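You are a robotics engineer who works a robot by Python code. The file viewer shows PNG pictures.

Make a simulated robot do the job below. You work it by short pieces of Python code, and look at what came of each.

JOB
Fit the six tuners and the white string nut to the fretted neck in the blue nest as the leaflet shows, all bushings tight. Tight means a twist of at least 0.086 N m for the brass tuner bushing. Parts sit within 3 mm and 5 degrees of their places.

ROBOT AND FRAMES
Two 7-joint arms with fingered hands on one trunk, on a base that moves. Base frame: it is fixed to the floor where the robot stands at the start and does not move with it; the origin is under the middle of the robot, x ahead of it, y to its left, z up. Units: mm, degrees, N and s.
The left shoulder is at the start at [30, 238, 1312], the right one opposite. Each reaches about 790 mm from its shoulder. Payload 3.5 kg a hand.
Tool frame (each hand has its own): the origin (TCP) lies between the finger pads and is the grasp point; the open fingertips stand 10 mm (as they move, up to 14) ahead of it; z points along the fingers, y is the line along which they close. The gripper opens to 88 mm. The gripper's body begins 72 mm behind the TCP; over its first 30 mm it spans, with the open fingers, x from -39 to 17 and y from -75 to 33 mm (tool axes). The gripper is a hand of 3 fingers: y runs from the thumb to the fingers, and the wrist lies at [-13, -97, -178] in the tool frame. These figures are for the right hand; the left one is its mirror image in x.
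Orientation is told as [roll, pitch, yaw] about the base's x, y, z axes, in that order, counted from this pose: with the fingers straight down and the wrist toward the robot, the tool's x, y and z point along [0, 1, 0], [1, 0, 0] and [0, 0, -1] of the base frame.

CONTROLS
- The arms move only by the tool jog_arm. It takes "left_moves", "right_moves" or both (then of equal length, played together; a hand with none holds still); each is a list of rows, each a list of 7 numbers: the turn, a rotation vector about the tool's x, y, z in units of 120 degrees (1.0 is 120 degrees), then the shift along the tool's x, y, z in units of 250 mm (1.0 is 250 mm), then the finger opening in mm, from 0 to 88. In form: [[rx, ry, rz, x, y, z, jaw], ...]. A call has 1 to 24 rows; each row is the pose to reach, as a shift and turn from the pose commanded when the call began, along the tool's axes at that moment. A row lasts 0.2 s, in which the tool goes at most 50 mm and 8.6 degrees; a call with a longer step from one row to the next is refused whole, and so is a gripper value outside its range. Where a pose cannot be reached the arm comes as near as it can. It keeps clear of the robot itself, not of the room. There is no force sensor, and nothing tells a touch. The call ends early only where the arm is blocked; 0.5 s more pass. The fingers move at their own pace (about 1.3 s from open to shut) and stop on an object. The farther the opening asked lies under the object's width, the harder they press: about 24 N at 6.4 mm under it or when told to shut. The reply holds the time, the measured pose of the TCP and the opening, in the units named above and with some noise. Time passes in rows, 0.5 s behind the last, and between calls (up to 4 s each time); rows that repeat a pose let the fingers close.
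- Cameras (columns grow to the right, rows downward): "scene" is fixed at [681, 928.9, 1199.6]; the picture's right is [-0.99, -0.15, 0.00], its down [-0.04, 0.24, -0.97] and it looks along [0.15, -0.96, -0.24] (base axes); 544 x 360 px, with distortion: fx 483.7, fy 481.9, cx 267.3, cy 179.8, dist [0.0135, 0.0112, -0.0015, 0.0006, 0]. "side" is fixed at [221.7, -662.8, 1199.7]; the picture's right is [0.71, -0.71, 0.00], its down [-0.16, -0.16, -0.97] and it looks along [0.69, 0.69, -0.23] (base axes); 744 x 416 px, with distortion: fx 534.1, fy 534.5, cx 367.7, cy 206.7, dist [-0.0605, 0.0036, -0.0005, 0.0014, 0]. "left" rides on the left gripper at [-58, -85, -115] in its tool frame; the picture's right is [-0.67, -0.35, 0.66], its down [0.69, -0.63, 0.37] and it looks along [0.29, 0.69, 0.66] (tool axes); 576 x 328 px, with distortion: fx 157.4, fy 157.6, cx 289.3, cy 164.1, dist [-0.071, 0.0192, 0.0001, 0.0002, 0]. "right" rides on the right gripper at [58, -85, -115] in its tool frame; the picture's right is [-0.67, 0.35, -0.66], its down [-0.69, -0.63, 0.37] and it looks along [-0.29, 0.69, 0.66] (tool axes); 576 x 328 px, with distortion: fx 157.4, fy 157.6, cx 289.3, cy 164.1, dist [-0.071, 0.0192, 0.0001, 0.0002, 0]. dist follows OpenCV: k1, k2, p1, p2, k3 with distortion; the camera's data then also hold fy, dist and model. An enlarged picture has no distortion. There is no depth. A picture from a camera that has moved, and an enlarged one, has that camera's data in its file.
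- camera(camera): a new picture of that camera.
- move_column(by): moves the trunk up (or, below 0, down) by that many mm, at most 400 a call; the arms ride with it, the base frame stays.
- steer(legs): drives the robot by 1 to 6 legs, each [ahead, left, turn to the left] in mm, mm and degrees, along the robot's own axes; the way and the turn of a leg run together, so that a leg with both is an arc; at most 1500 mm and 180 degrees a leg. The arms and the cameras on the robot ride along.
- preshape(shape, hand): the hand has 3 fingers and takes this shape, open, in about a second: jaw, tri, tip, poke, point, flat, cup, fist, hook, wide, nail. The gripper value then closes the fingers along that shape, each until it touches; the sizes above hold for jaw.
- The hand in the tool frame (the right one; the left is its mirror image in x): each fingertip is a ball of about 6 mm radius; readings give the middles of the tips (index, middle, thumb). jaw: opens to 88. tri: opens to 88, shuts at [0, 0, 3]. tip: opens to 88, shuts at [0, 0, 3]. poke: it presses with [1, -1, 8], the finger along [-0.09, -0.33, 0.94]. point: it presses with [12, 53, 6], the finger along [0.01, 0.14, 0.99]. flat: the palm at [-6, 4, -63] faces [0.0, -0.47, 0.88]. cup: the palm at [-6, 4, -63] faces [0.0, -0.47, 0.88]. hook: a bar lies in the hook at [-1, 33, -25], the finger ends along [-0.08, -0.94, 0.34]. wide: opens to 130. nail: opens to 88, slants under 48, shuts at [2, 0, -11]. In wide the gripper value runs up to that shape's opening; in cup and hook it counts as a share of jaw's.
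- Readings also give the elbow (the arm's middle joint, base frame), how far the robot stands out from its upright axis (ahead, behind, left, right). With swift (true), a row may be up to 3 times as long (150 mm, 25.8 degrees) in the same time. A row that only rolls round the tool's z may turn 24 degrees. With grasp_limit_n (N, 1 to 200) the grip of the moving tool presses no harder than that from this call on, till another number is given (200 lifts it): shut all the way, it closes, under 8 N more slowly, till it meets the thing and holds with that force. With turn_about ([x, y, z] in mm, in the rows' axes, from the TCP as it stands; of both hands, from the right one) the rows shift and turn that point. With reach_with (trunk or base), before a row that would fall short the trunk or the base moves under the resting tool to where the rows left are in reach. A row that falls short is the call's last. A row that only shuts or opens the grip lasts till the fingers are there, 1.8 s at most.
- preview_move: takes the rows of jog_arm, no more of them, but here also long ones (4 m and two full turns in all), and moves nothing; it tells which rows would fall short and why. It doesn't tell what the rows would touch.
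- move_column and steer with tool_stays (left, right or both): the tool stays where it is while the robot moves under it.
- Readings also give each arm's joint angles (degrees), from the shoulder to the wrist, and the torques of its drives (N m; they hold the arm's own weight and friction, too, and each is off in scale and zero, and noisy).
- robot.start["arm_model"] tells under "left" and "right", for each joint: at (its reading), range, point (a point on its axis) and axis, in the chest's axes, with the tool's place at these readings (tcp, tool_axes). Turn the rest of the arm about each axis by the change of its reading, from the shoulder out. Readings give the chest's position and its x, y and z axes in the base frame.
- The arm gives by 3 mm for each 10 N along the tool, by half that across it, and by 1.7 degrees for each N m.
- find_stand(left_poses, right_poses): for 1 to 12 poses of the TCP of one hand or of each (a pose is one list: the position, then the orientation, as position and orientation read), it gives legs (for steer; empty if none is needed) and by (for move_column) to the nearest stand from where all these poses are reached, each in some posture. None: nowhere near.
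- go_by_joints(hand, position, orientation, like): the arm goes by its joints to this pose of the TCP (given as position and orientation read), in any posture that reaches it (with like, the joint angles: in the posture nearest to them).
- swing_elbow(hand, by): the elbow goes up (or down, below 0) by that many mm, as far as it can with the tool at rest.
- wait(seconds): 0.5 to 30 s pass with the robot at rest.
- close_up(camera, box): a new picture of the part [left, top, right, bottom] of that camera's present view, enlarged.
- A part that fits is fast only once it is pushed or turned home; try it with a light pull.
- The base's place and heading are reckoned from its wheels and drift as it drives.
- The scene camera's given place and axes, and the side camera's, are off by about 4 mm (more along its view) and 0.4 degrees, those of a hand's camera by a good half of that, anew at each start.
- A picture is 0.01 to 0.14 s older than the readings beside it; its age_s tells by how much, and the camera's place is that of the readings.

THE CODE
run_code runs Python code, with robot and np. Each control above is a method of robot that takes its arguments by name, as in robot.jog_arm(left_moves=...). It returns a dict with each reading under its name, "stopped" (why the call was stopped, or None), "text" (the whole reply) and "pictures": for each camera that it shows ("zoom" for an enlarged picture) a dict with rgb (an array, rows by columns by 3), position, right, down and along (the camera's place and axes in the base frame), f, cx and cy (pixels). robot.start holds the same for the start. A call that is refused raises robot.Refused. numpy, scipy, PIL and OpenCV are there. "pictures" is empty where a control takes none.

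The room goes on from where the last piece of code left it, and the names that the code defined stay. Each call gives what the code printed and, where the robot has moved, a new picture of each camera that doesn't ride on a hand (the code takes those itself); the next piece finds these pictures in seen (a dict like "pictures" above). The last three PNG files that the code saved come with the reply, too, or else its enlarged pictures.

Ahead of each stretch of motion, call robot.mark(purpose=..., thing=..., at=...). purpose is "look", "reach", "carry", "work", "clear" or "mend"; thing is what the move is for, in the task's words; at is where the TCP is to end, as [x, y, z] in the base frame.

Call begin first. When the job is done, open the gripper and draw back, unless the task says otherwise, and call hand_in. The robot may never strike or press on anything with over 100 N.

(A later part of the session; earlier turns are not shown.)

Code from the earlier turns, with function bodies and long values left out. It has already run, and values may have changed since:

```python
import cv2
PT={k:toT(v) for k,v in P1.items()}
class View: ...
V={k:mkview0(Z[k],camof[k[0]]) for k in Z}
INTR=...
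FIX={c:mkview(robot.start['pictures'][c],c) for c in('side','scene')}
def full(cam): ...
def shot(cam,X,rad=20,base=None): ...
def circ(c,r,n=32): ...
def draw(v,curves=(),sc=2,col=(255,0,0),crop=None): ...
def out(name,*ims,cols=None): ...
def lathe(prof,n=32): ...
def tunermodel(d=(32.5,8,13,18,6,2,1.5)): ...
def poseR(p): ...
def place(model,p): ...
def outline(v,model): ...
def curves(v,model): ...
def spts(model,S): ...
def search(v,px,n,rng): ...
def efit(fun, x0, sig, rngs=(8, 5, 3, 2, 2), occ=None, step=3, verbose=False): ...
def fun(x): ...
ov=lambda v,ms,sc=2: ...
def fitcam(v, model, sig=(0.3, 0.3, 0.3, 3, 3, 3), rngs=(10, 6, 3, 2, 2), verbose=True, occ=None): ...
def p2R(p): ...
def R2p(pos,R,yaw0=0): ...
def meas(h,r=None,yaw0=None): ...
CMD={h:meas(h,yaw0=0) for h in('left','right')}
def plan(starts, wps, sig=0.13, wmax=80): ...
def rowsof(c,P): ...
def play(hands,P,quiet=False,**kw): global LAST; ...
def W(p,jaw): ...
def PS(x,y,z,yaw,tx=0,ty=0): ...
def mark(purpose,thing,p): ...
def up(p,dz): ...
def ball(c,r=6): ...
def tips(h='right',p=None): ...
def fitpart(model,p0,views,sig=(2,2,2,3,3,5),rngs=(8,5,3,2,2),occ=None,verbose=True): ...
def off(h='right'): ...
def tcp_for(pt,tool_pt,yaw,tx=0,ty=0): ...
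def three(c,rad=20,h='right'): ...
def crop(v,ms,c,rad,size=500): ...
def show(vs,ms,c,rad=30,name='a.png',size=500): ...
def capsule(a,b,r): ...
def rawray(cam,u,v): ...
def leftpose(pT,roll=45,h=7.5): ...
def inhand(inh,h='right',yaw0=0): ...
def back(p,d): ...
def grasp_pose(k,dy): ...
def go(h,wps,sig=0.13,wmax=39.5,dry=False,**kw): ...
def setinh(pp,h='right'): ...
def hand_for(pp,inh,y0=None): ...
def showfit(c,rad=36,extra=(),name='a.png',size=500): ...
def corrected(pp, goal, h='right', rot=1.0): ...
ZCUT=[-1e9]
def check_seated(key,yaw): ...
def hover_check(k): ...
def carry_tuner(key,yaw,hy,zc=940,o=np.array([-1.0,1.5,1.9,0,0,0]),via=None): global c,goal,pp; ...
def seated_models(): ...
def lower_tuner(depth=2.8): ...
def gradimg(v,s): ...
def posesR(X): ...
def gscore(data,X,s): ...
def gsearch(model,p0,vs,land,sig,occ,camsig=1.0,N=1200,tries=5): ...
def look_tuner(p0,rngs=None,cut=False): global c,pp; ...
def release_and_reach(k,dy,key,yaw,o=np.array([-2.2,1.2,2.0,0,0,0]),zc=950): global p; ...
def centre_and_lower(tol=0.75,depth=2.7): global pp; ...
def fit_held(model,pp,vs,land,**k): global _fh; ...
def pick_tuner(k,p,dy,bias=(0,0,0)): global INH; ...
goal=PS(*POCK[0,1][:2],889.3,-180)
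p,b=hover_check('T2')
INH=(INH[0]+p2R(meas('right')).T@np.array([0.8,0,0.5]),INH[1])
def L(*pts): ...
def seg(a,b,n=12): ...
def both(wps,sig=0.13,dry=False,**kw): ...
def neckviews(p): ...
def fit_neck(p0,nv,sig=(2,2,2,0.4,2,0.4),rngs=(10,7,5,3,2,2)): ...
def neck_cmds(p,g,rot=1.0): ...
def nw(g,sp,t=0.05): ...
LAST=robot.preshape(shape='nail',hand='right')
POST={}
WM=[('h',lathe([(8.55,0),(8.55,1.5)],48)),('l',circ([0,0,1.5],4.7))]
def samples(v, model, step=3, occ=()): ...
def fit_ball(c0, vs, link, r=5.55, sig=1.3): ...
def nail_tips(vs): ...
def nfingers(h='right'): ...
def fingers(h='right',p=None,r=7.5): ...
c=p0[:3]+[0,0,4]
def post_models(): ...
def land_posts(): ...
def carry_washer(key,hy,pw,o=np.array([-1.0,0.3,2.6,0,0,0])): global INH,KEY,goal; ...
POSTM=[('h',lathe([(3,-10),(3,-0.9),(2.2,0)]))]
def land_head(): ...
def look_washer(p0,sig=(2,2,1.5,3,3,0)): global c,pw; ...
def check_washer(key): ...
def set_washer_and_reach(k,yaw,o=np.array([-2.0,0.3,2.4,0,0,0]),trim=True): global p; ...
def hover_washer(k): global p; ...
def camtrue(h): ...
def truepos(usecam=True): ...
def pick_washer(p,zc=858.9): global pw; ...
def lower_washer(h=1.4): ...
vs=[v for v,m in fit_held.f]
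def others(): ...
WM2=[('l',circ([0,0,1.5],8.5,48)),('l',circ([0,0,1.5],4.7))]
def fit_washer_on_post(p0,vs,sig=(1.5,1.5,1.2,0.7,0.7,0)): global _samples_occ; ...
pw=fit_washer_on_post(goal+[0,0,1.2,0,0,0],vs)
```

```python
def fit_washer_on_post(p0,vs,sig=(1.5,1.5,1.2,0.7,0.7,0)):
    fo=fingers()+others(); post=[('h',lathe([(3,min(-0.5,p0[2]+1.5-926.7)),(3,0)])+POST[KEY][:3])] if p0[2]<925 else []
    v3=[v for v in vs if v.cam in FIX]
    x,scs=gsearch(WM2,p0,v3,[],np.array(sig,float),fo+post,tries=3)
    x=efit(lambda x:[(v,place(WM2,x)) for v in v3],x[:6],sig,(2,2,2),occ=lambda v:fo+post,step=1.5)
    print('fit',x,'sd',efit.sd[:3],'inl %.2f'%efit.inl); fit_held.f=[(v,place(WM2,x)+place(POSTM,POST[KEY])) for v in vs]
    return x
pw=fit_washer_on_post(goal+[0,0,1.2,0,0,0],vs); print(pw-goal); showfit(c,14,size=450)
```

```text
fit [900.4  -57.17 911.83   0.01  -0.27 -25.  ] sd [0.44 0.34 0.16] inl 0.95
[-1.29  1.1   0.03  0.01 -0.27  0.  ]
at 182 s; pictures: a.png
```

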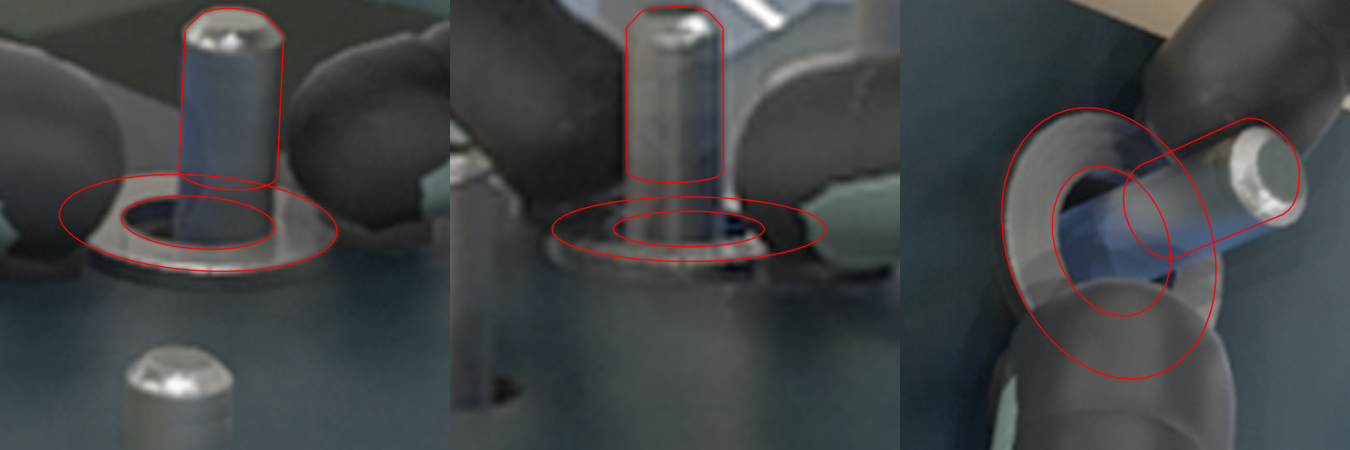

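```python
def look_washer(p0,sig=(1.5,1.5,1.2,0.7,0.7,0)):
    global pw,c
    c=p0[:3].copy(); vs=three(c,26); ZCUT[0]=-1e9
    if p0[2]>925: pw=fit_held(WM,p0,vs,land_head(),sig=(2,2,1.5,3,3,0),other=others())
    else: pw=fit_washer_on_post(p0,vs,sig)
    print('err',pw[:5]-goal[:5],LAST['right_opening']); showfit(c,17,size=380); return pw
def trim_washer(dz=0.5):
    c1=CMD['right'].copy(); c1[:2]+=goal[:2]-pw[:2]; c1[2]+=goal[2]+dz-pw[2]
    go('right',[(c1,0,8,0.2)],sig=0.1,quiet=True); return look_washer(up(goal,dz),sig=(1,1,0.7,0.7,0.7,0))
pw=trim_washer()
```

```text
fit [901.82 -57.55 912.41  -0.06  -0.32 -25.  ] sd [0.4  0.36 0.16] inl 0.90
err [ 0.13  0.71  0.61 -0.06 -0.32] 9.7
at 183 s; pictures: scene, side, a.png
```

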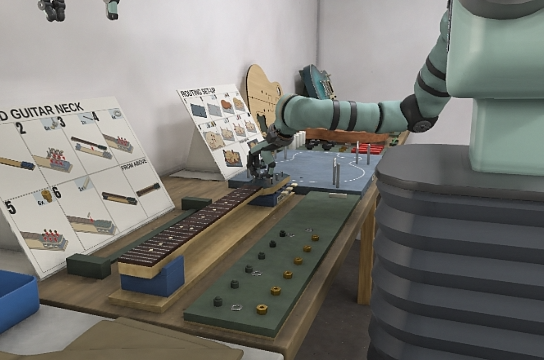

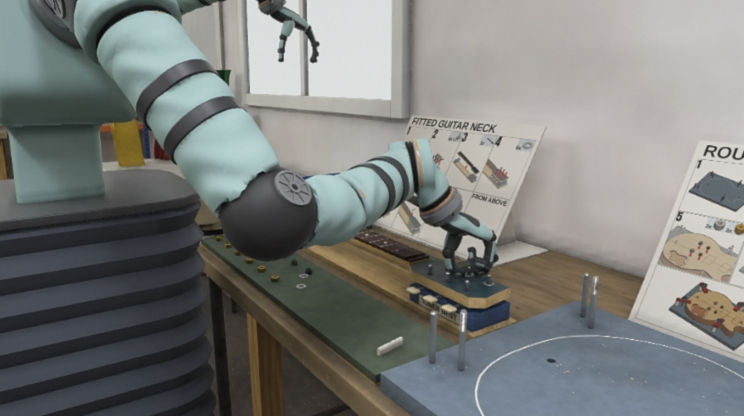

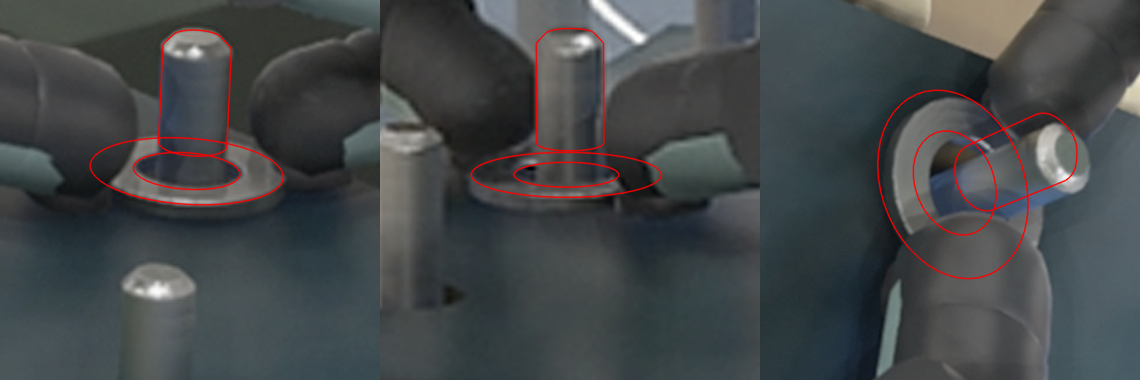

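```python
set_washer_and_reach('W4',-10)
```

```text
t 188.4 right cmd [721.68 145.59 868.9    0.     0.   -10.  ] meas-cmd [-1.01  0.41  2.   -0.15 -0.28 -0.3 ] open 26.0 elbow [ 453.  -81. 1025.] q [   2.   25.  -50.  120.   14. -102.   97.]
washer on (1, 1) [-0.03 -0.03  0.05] inl 0.96
fit [718.76 147.76 866.71   0.    -0.    -0.  ] sd [0.14 0.18 0.04 0.   0.   0.  ] cam [ 0.21  0.07 -1.35] inl 0.86 [156.7 156.7 156.7 156.7 156.5]
moved [-0.05 -0.12  0.01] [[2.3, 19.5, -10.2], [-6.9, -2.7, -40.4], [2.0, -20.1, -11.2]]
at 188 s; pictures: scene, side, a.png
```

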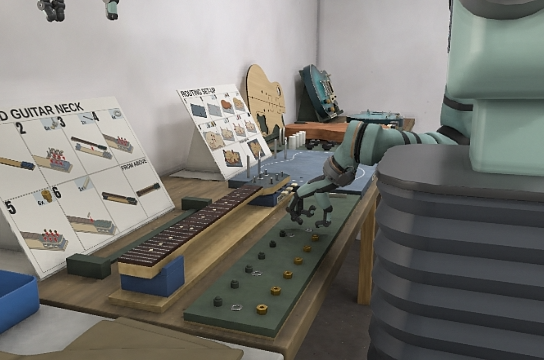

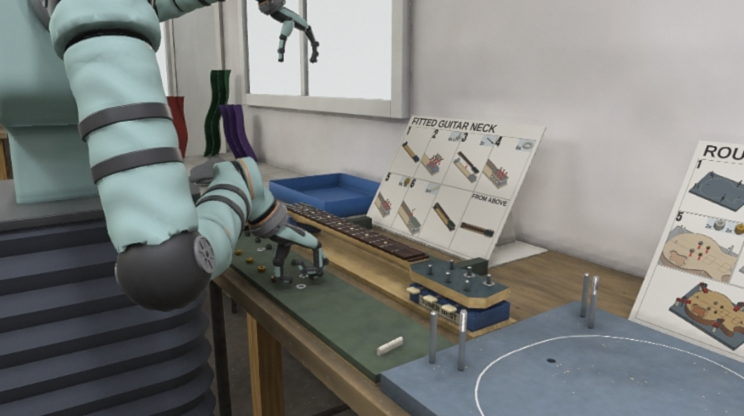

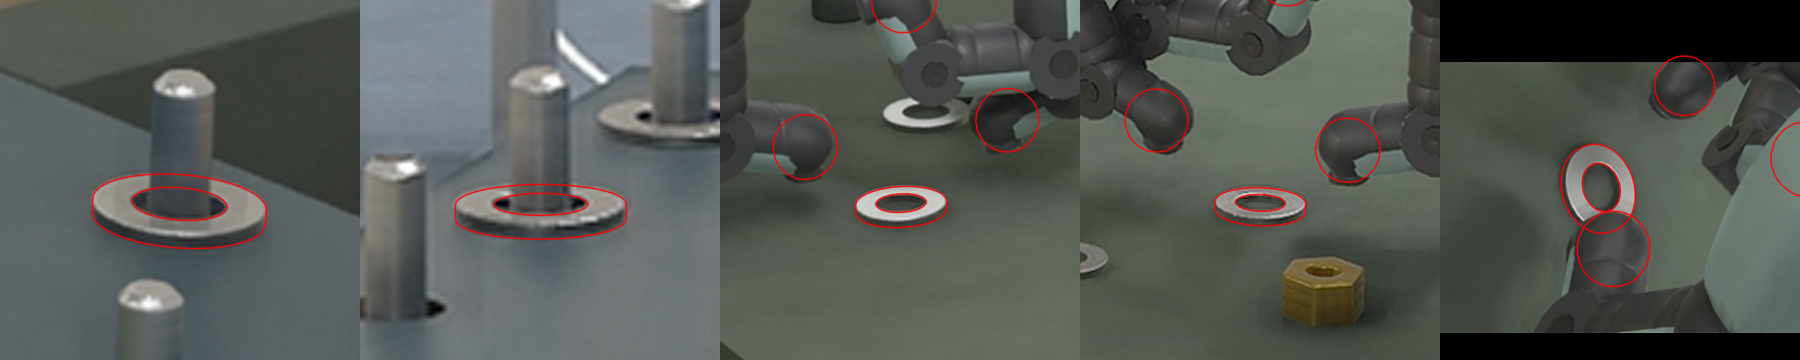

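```python
def carry_washer(key,hy,pw,o=np.array([-2.2,1.0,3.6,0,0,0])):
    global goal,KEY,INH
    KEY=key; pw=pw.copy(); pw[5]=CMD['right'][5]; t=truepos(); R=p2R(CMD['right']); pw[3:5]=CMD['right'][3:5]+0.5*(pw[3:5]-CMD['right'][3:5])
    INH=(R.T@(pw[:3]-t),R.T@poseR(pw)); print('in hand',INH[0])
    goal=PS(*POST[key][:2],911.8,hy); hg=hand_for(goal,INH,hy); hg[3:5]=np.clip(hg[3:5],-3,3); mark('carry','washer',hg)
    c0=CMD['right']; b=up(hg-o,34); a=c0*0.88+b*0.12; a[2]=max(c0[2],b[2]-18); m=c0*0.5+b*0.5; m[2]=b[2]+6
    r=go('right',[(a,0,110),(m,0,160),(b,0,130),(up(hg-o,18),0,40)],sig=0.16,quiet=True); print(r['right_opening'],off())
    return look_washer(up(goal,18))
def lower_washer(h=1.8):
    c1=CMD['right'].copy(); c1[:2]+=0.85*(goal[:2]-pw[:2]); dz=goal[2]+h-pw[2]
    go('right',[(up(c1,-1.2),0,12,0.3),(up(c1,dz),0,25)],quiet=True)
    return look_washer(up(goal,h-0.3))
def place_washer(key,hy):
    global pw
    if not pick_washer(p): print('PICK DOUBTFUL'); return
    pw=carry_washer(key,hy,pw)
    if efit.inl<0.55 or np.linalg.norm(pw[:2]-goal[:2])>3.5: print('CHECK'); return
    pw=lower_washer()
    if efit.inl>0.7 and np.linalg.norm(pw[:2]-goal[:2])>1.1: pw=trim_washer()
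place_washer((1,0),-25)
```

```text
true-cmd by reading [-1.49  1.23  1.86] by camera [-2.84  1.47  2.49]
shift [ 0.34 -1.11 -9.67  0.    0.    0.  ]
8.7 [[3.1, 8.8, -9.9], [-6.7, -2.5, -44.9], [2.1, -13.2, -10.6]] [-1.46 -0.03  3.47 -0.15 -0.28 -0.3 ]
8.1 [[3.1, 8.8, -9.9], [-6.2, -3.0, -48.1], [2.1, -13.2, -10.6]]
fit [716.78 148.99 892.5    5.26   5.6    0.  ] sd [0.35 0.35 0.13 0.76 1.11 0.  ] cam [ 0.32 -0.93  0.84] inl 0.61 [82.2 82.1 82.1 81.8 81.4]
true-cmd by reading [-2.23  1.24  2.13] by camera [-3.09  1.37  2.37]
in hand [ 2.68 -3.04 -4.65]
8.0 [-0.81  0.5   2.57 -0.07 -0.08  0.05]
fit [902.57 -17.38 930.12  -1.36  -1.28 -25.  ] sd [0.14 0.21 0.11 0.8  1.2  0.  ] cam [-0.78 -1.3  -0.55] inl 0.67 [115.2 114.9 114.5 114.3 114. ]
err [ 0.81  1.29 18.32 -1.36 -1.28] 8.0
fit [901.16 -17.66 912.14  -0.06  -0.31 -25.  ] sd [0.36 0.32 0.12] inl 0.77
err [-0.6   1.01  0.34 -0.06 -0.31] 7.3
fit [901.46 -17.94 912.06   0.04  -0.17 -25.  ] sd [0.33 0.31 0.13] inl 0.80
err [-0.3   0.72  0.26  0.04 -0.17] 7.3
at 198 s; pictures: scene, side, b.png, a.png
```

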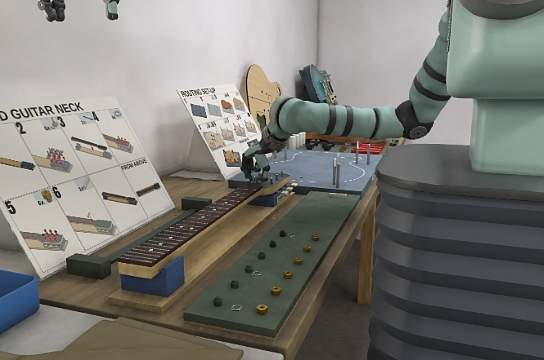

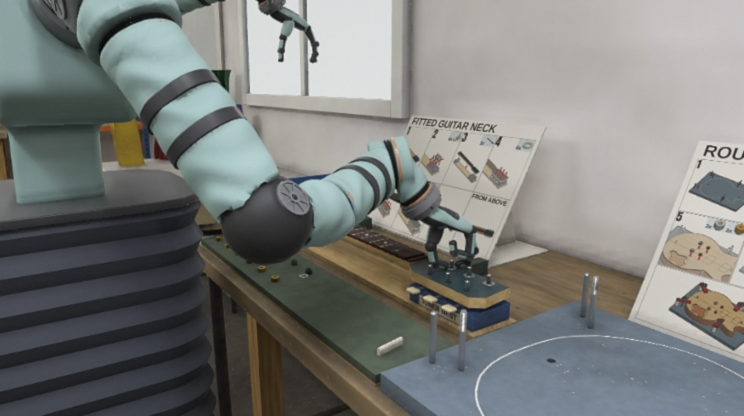

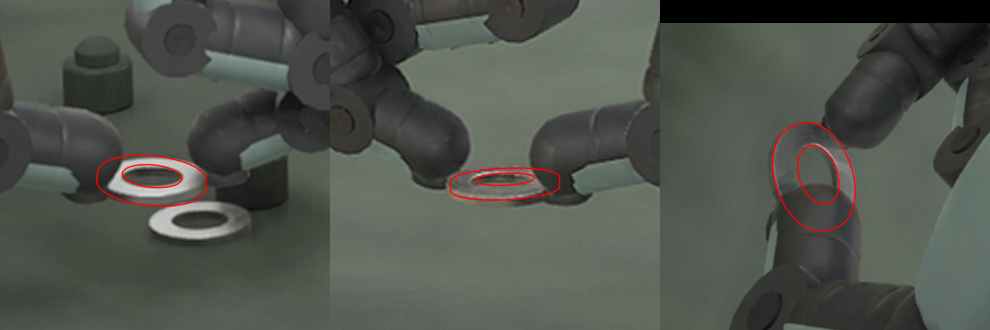

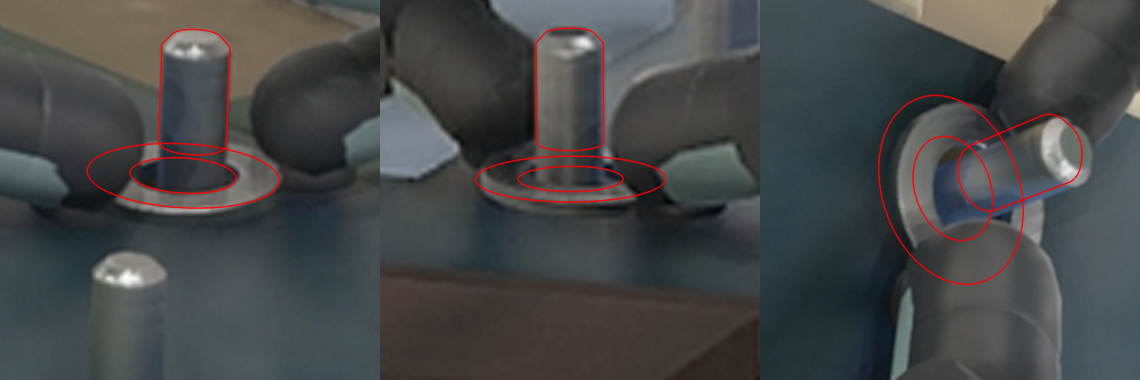

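```python
pw[:2]=goal[:2]+1.3*(pw[:2]-goal[:2])
print(go('right',[(PS(745,189,900,-45),20,200),(PS(745,189,860,-45),20,200)],dry=True).split('\n')[0])
set_washer_and_reach('W3',-45,o=np.array([-2.3,1.3,2.6,0,0,0]))
```

```text
every row is in reach
t 203.9 right cmd [747.2  185.37 868.7    0.     0.   -45.  ] meas-cmd [-0.51 -0.29  3.3   0.07 -0.07 -0.3 ] open 25.0 elbow [ 469.   43. 1007.] q [   4.    0.  -44.  103.   10. -128.  127.]
washer on (1, 0) [ 0.32 -1.77  0.01] inl 0.98
fit [745.46 188.86 866.74   0.     0.    -0.  ] sd [0.16 0.19 0.04 0.   0.   0.  ] cam [-0.22 -1.16  0.23] inl 0.91 [138.7 138.5 138.5 138.4 138.2]
moved [0.13 0.07 0.04] [[1.6, 19.9, -10.3], [-6.8, -2.6, -39.3], [1.7, -19.7, -10.6]]
at 204 s; pictures: scene, side, a.png
```

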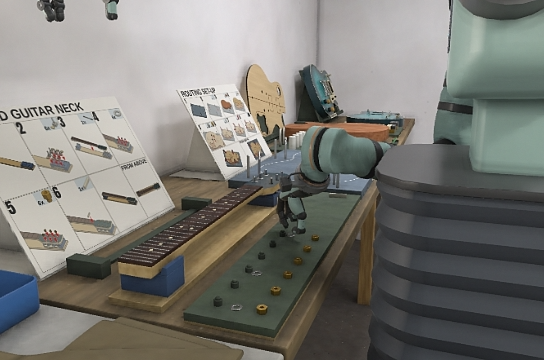

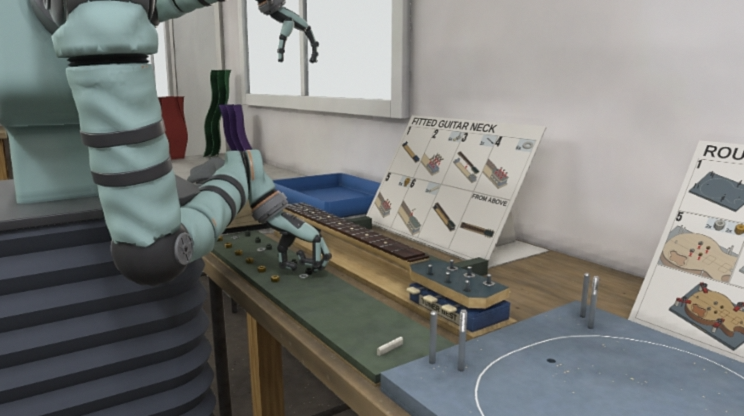

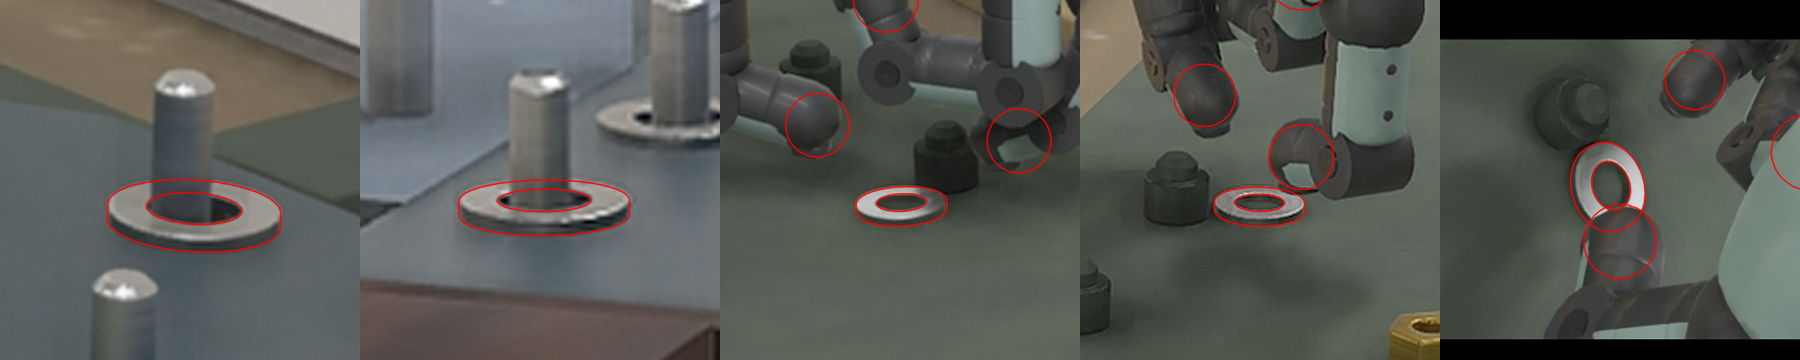

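```python
place_washer((0,2),-25)
```

```text
true-cmd by reading [-1.13  0.62  3.03] by camera [-1.79  1.94  3.08]
shift [-0.39 -0.05 -9.78  0.    0.    0.  ]
9.1 [[3.2, 9.0, -10.0], [-7.3, -3.5, -43.8], [2.6, -15.5, -11.0]] [-0.86  0.94  3.48  0.07 -0.07 -0.3 ]
8.9 [[3.2, 9.0, -10.0], [-7.6, -2.8, -48.2], [1.8, -14.5, -11.8]]
fit [743.65 190.38 892.31   1.78   1.11  -0.  ] sd [0.25 0.33 0.12 0.77 1.28 0.  ] cam [ 1.19 -0.97  0.34] inl 0.75 [72.5 72.5 72.3 72.2 71.8]
true-cmd by reading [-0.87  1.36  2.51] by camera [-2.34  2.94  3.14]
in hand [ 1.14 -2.86 -4.49]
0.0 [-2.56 -0.67  2.03 -0.09 -0.04 -0.2 ]
fit [854.72 -99.87 931.79  -0.43   0.08 -25.  ] sd [1.46 1.14 1.37 2.98 3.   0.  ] cam [ 0.04 -0.53  0.25] inl 0.66 [52.5 52.4 52.3 52.3 48.7]
err [-2.99 -1.36 19.99 -0.43  0.08] 0.0
STOP time: 213.1
left_position: [997.8, 339.9, 1253.8]
left_orientation: [-0.3, -0.4, -11.1]
left_opening: 71.2
left_shape: jaw
left_fingertips: [[-4.9, 40.5, 3.6], [8.4, 41.3, 3.4], [0.1, -41.6, 3.2]]
left_joint angles: [77.0, 75.1, -53.8, 109.7, 101.1, -94.5, 81.7]
left_joint torques: [13.54, 4.85, 5.56, -0.14, -0.04, 0.01, -0.13]
left_elbow: [761.2, 608.2, 1368.7]
right_position: [829.9, -263.0, 918.3]
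right_orientation: [-0.2, -1.6, -36.1]
right_opening: 1.1
right_shape: nail
right_fingertips: [[4.4, 2.5, -11.3], [-7.6, -1.8, -47.2], [1.4, -5.5, -13.3]]
right_joint angles: [8.4, 43.4, -17.4, 104.5, 38.1, -84.8, 78.4]
right_joint torques: [-4.91, 1.61, -4.13, -4.98, 1.97, -0.38, -0.23]
right_elbow: [457.0, -265.5, 1086.6]
right joints allow a turn about the tool's z of: [130.0, -280.0]
trunk travel left (down, up): [-380.0, 75.0]
robot x, y, heading: [455.2, 182.3, -10.9]
stands out: [560.0, 265.0, 544.0, 514.0]
chest position: [435.3, 189.2, 1306.0]
chest axes: [[0.9819, -0.1889, -0.0147], [0.1889, 0.982, -0.0018], [0.0148, -0.001, 0.9999]]
Traceback (most recent call last):
  File "code93", line 12, in lower_washer
    go('right',[(up(c1,-1.2),0,12,0.3),(up(c1,dz),0,25)],quiet=True)
    ~~^^^^^^^^^^^^^^^^^^^^^^^^^^^^^^^^^^^^^^^^^^^^^^^^^^^^^^^^^^^^^^
  File "code38", line 3, in go
    def go(h,wps,sig=0.13,wmax=39.5,dry=False,**kw): return _go(h,wps,sig,wmax,dry,**kw)
                                                            ~~~^^^^^^^^^^^^^^^^^^^^^^^^^
  File "code21", line 53, in go
    return play([h],P,**kw)
  File "code21", line 43, in play
    if bad: print('STOP',r['text']); raise RuntimeError('stopped')
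                                     ^^^^^^^^^^^^^^^^^^^^^^^^^^^^^
RuntimeError: stopped
at 213 s; pictures: scene, side, b.png, a.png
```

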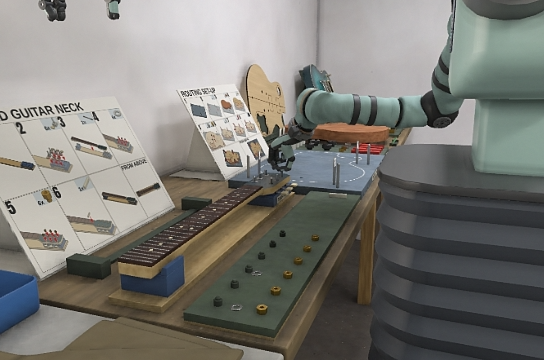

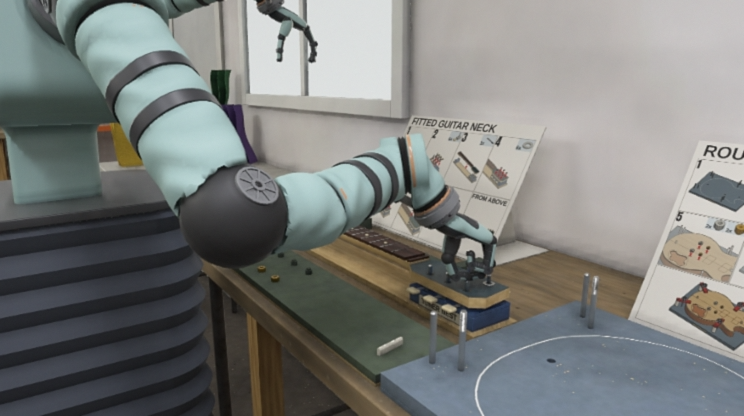

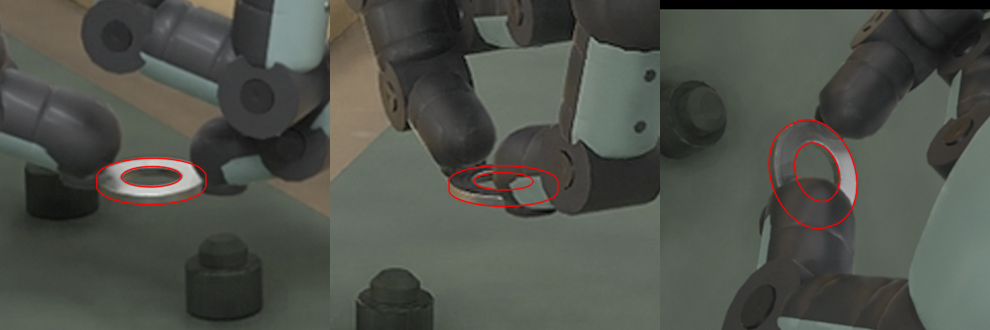

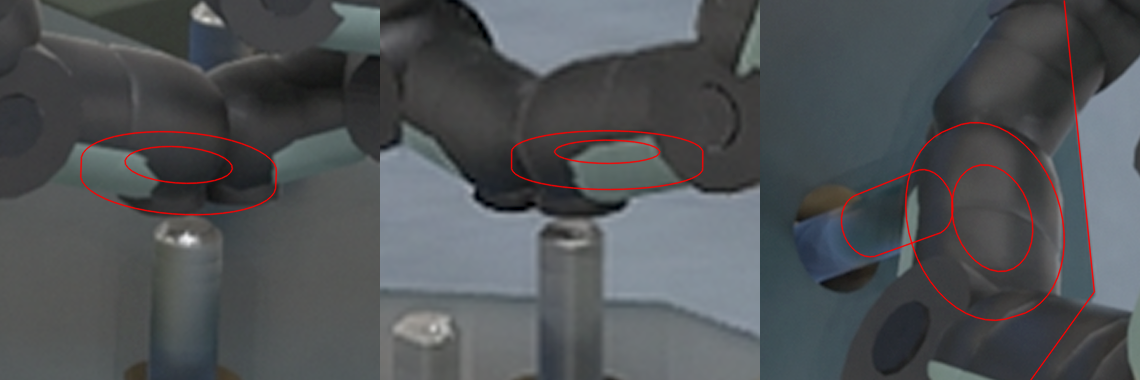

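```python
print(LAST['stopped'],CMD['right'],meas('right'))
mark('mend','washer',up(meas('right'),30))
c1=up(CMD['right'],42)
P=plan([W(CMD['right'],0)],[([W(c1,0)],60)],0.1,39)
r=robot.jog_arm(right_moves=rowsof(CMD['right'],P)); LAST=r; CMD['right']=c1; print(off(),r['stopped'])
va=shot('side',[[690,200,866],[880,200,866],[690,-130,866],[940,-130,880]],20); vb=shot('scene',[[690,300,866],[920,300,866],[690,-130,866],[940,-130,880]],20)
out('a.png',draw(va,sc=2)); out('b.png',draw(vb,sc=2.4)); out('c.png',draw(full('right'),sc=2))
```

```text
None [ 864.63 -100.64  903.58   -0.65   -0.82  -25.  ] [ 863.44 -102.12  918.3    -0.86   -1.36  -25.1 ]
[-2.24  0.25  2.32 -0.05  0.05 -0.2 ] None
at 215 s; pictures: scene, side, a.png, b.png, c.png
```

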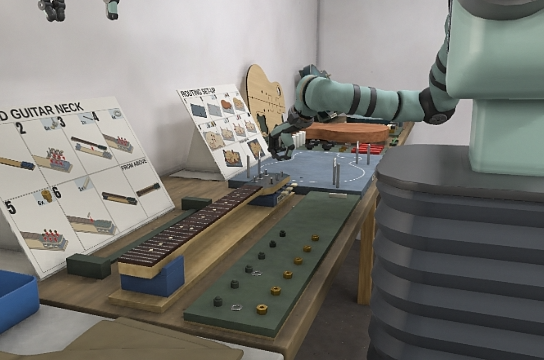

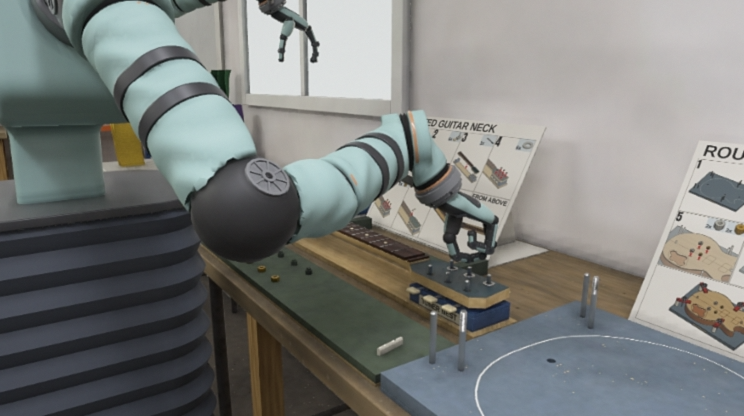

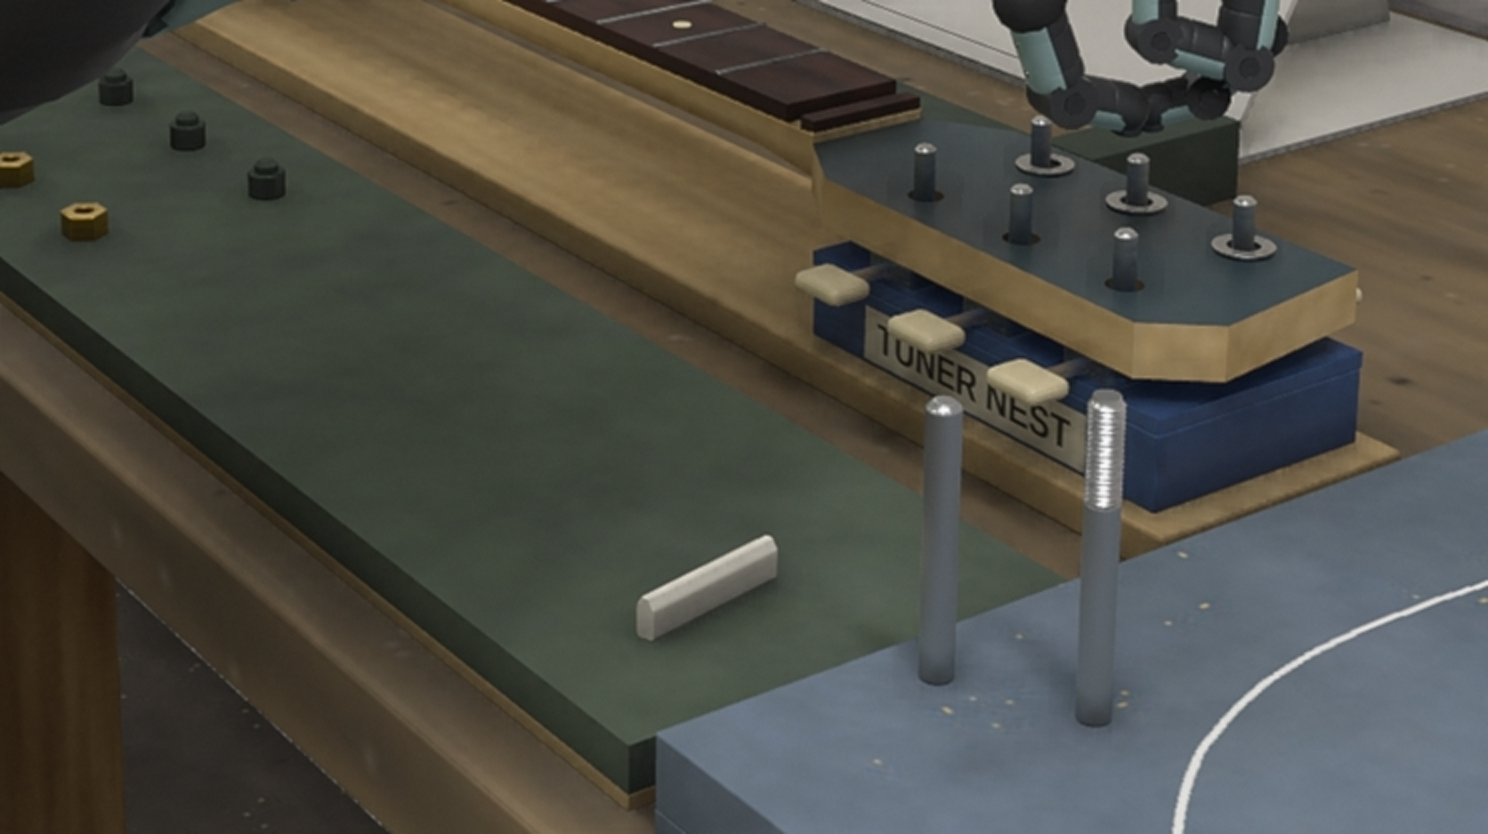

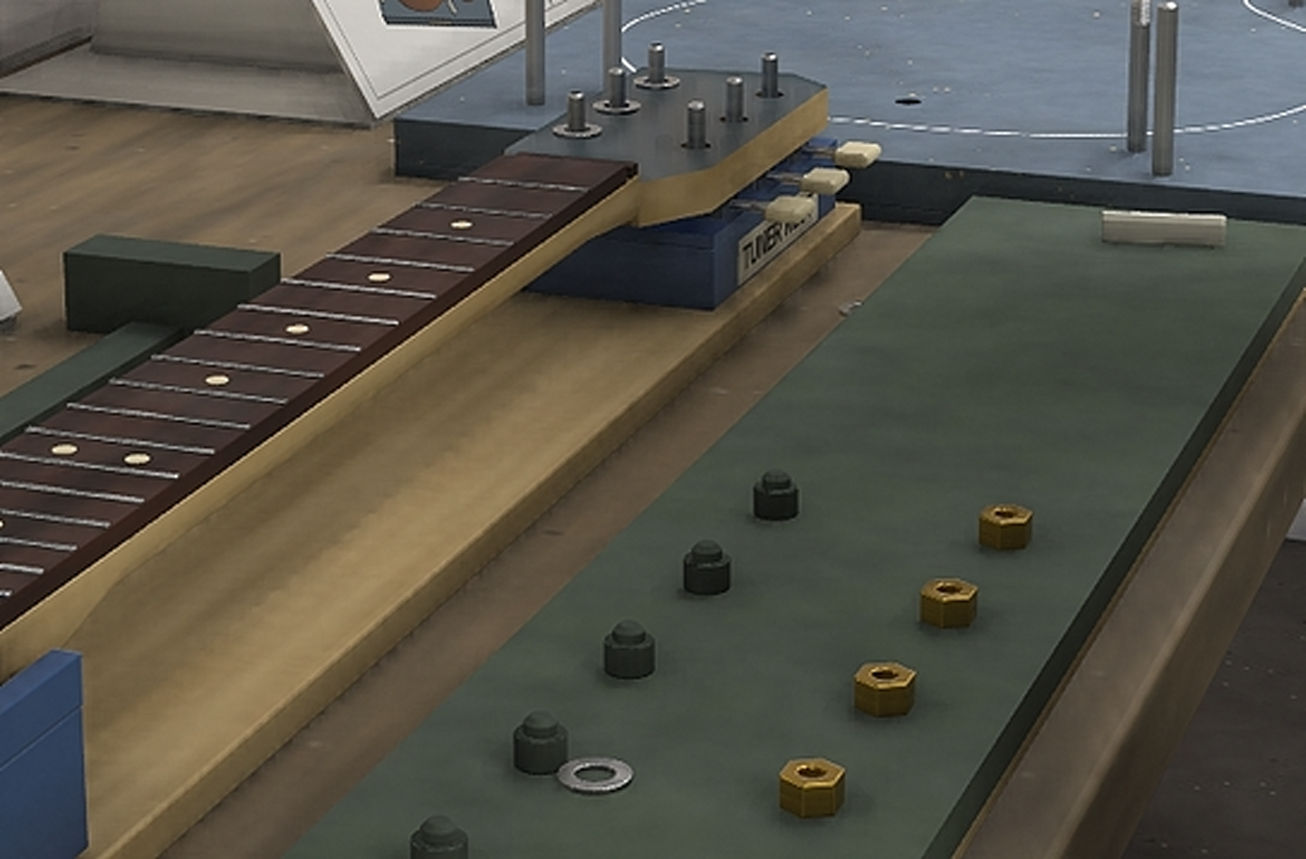

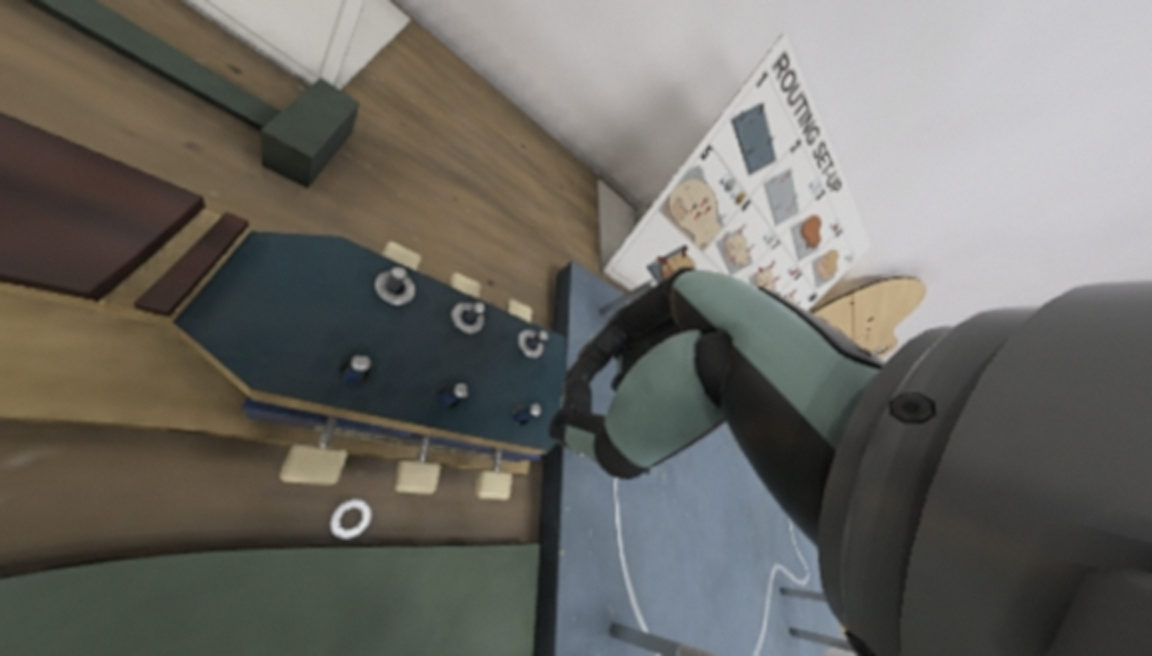

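```python
fr=full('right'); d=cv2.undistortPoints(np.array([[[175.3,259.3]]]),np.array([[157.4,0,289.3],[0,157.6,164.1],[0,0,1]]),np.array(INTR['right'][4],float))[0,0]
dd=fr.R@np.r_[d,1]; w0=fr.o+dd*(852.5-fr.o[2])/dd[2]; print(w0)
vh=shot('right',w0,45,fr); vc=shot('scene',w0,15)
ZCUT[0]=-1e9
x=efit(lambda x:[(vh,place(WM2,x))],PS(w0[0],w0[1],851,0),[3,3,0,0,0,0],(8,5,3,2),verbose=True); print(x)
print('mat edge',[V['c3'].onz(u,w,866.6,2.4) for u,w in[(653,156),(0,780)]],'board',[V['c3'].onz(u,w,862.8,2.4) for u,w in[(425,175),(2,545)]],V['c3'].zat(425,235,V['c3'].onz(425,175,862.8,2.4),2.4))
out('a.png',ov(vh,[place(WM2,x),seated_models()])); out('b.png',crop(vc,[place(WM2,x)],x[:3],30))
```

```text
[803.36 -44.78 852.5 ]
n 98 inl 1.00 sd [0.1 0.1 0.  0.  0.  0. ]
[803.58 -45.05 851.     0.     0.     0.  ]
mat edge [array([ 794.28, -148.66,  866.6 ]), array([794.56, 200.92, 866.6 ])] board [array([ 833.86, -135.25,  862.8 ]), array([833.25,  93.81, 862.8 ])] [ 833.72 -135.3   851.35]
at 215 s; pictures: a.png, b.png
```

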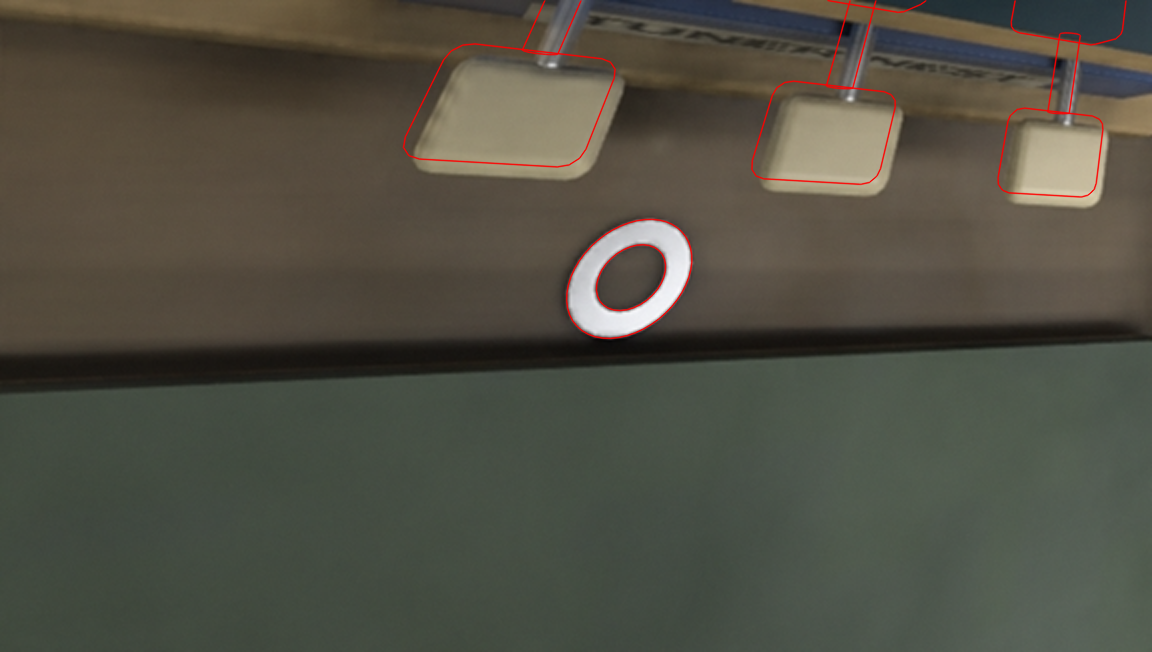

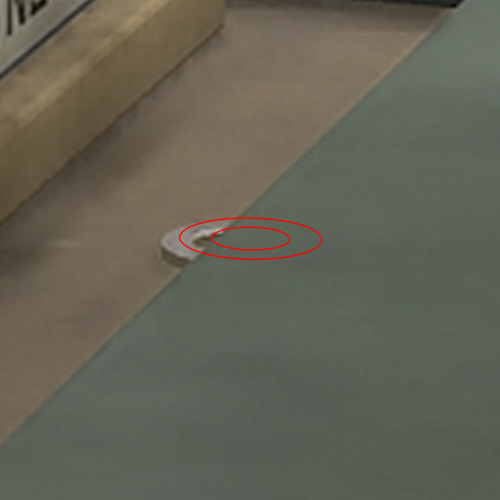

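```python
PT['WX']=np.array([805.5,-43.8,852.6]); ZT=851.1
o=np.array([-2.0,1.3,3.1,0,0,0]); g=tcp_for([805.5,-43.8,ZT],[2.2,-1.2,-4.3],-93)
wps=[(up(g-o,95),27,100),(up(g-o,52),27,80)]
t=go('right',wps+[(g-o,27,50)],dry=True); print(t)
if t.startswith('every'):
    mark('mend','washer',g); r=go('right',wps); print(r['right_fingertips'])
    c=np.array([806,-44,878.]); vs=[shot('side',c,55),shot('scene',c,55),shot('right',c+[0,0,-5],42)]
    mat=[('l',np.array([[794.4,-120,866.6],[794.4,40,866.6]]))]
    land=seated_models()[4::5]+mat
    p=fit_held(WM2,PS(805.5,-43.8,ZT,0),vs[2:],land,sig=(1.5,1.5,0.2,0,0,0))
    out('a.png',*[crop(v,[place(WM2,p),tips()],c,62,500) for v in vs[:2]],crop(vs[2],[fit_held.f[0][1]],c+[0,0,-14],50,500))
```

```text
every row is in reach
right fingertips at the last pose, as now bent (base frame): [[784.0, -199.0, 857.0], [774.0, -192.0, 894.0], [784.0, -191.0, 858.0]]
t 218.0 right cmd [805.24 -46.18 895.7    0.     0.   -93.  ] meas-cmd [-1.85 -0.16  3.5  -0.11 -0.09 -0.1 ] open 26.9 elbow [ 514.   19. 1014.] q [  11.    2.   -2.   99.   19. -143.  142.]
[[2.2, 19.0, -9.9], [-8.2, -2.7, -40.1], [2.4, -20.8, -12.4]]
fit [805.56 -43.35 851.09   0.    -0.     0.  ] sd [0.18 0.25 0.2  0.   0.   0.  ] cam [-1.21  1.83  0.16] inl 0.68 [127.  126.5 126.2 126.1 125.5]
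at 218 s; pictures: scene, side, a.png
```

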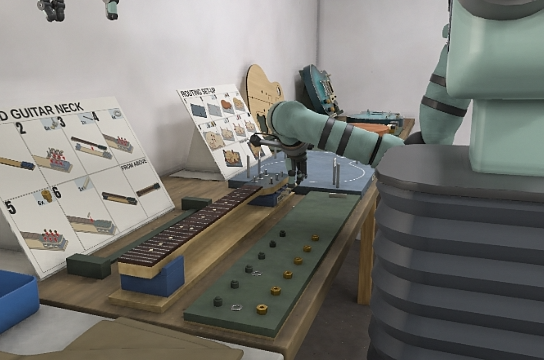

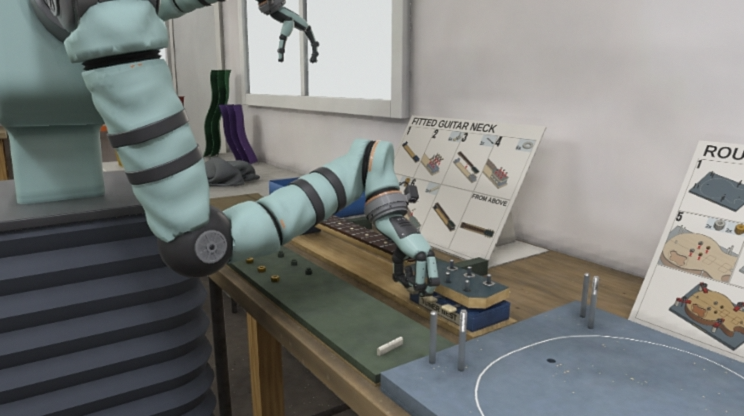

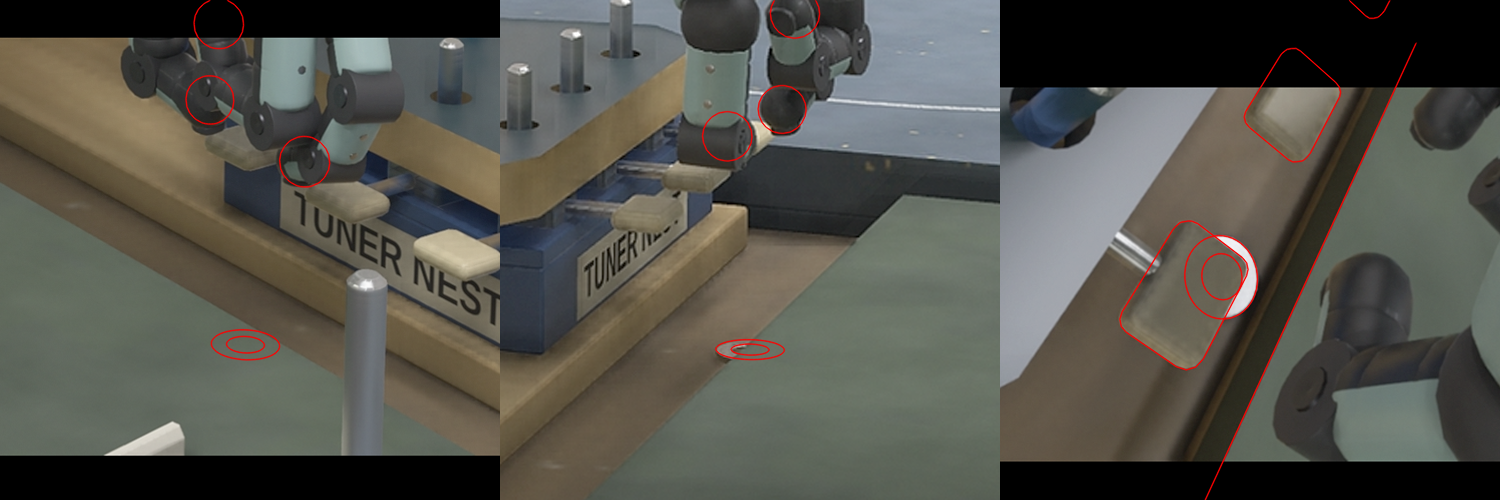

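```python
t=truepos(); g=tcp_for([805.56,-43.4,ZT],[2.2,-1.2,-4.3],-93); c1=CMD['right'].copy(); c1[:2]+=g[:2]-t[:2]; c1[2]=858.9-15.5+13; print(c1-CMD['right'])
r=go('right',[(up(c1,32),27,30),(c1,27,40)]); print(r['right_fingertips'])
c=np.array([806,-44,872.]); vs=[shot('side',c,45),shot('scene',c,45),shot('right',c+[0,0,-8],36)]
p=fit_held(WM2,PS(805.56,-43.4,ZT,0),vs[2:],mat,sig=(0.3,0.3,0.1,0,0,0)); print(truepos()-g[:3])
out('a.png',*[crop(v,[place(WM2,p)],c+[0,0,8],52,560) for v in vs[:2]],crop(vs[2],[fit_held.f[0][1]],c+[0,0,-14],40,560))
```

```text
true-cmd by reading [-1.68  0.94  3.98] by camera [-1.73  0.72  3.06]
[ -0.12   0.8  -39.3    0.     0.     0.  ]
t 220.1 right cmd [805.12 -45.38 856.4    0.     0.   -93.  ] meas-cmd [-1.6   0.48  2.7  -0.11 -0.09 -0.1 ] open 26.9 elbow [ 514.    7. 1015.] q [  10.    5.   -7.   92.   19. -135.  145.]
[[2.2, 19.0, -9.9], [-8.2, -2.7, -40.1], [2.4, -20.8, -12.4]]
fit [805.44 -43.2  851.09   0.     0.     0.  ] sd [0.22 0.29 0.1  0.   0.   0.  ] cam [-0.83  2.23 -1.39] inl 0.20 [17.  16.8 16.6 16.6 16.5]
true-cmd by reading [-1.44  1.59  3.17] by camera [-0.88 -0.5   3.55]
[ 0.54 -0.5  12.81]
at 220 s; pictures: scene, side, a.png
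```

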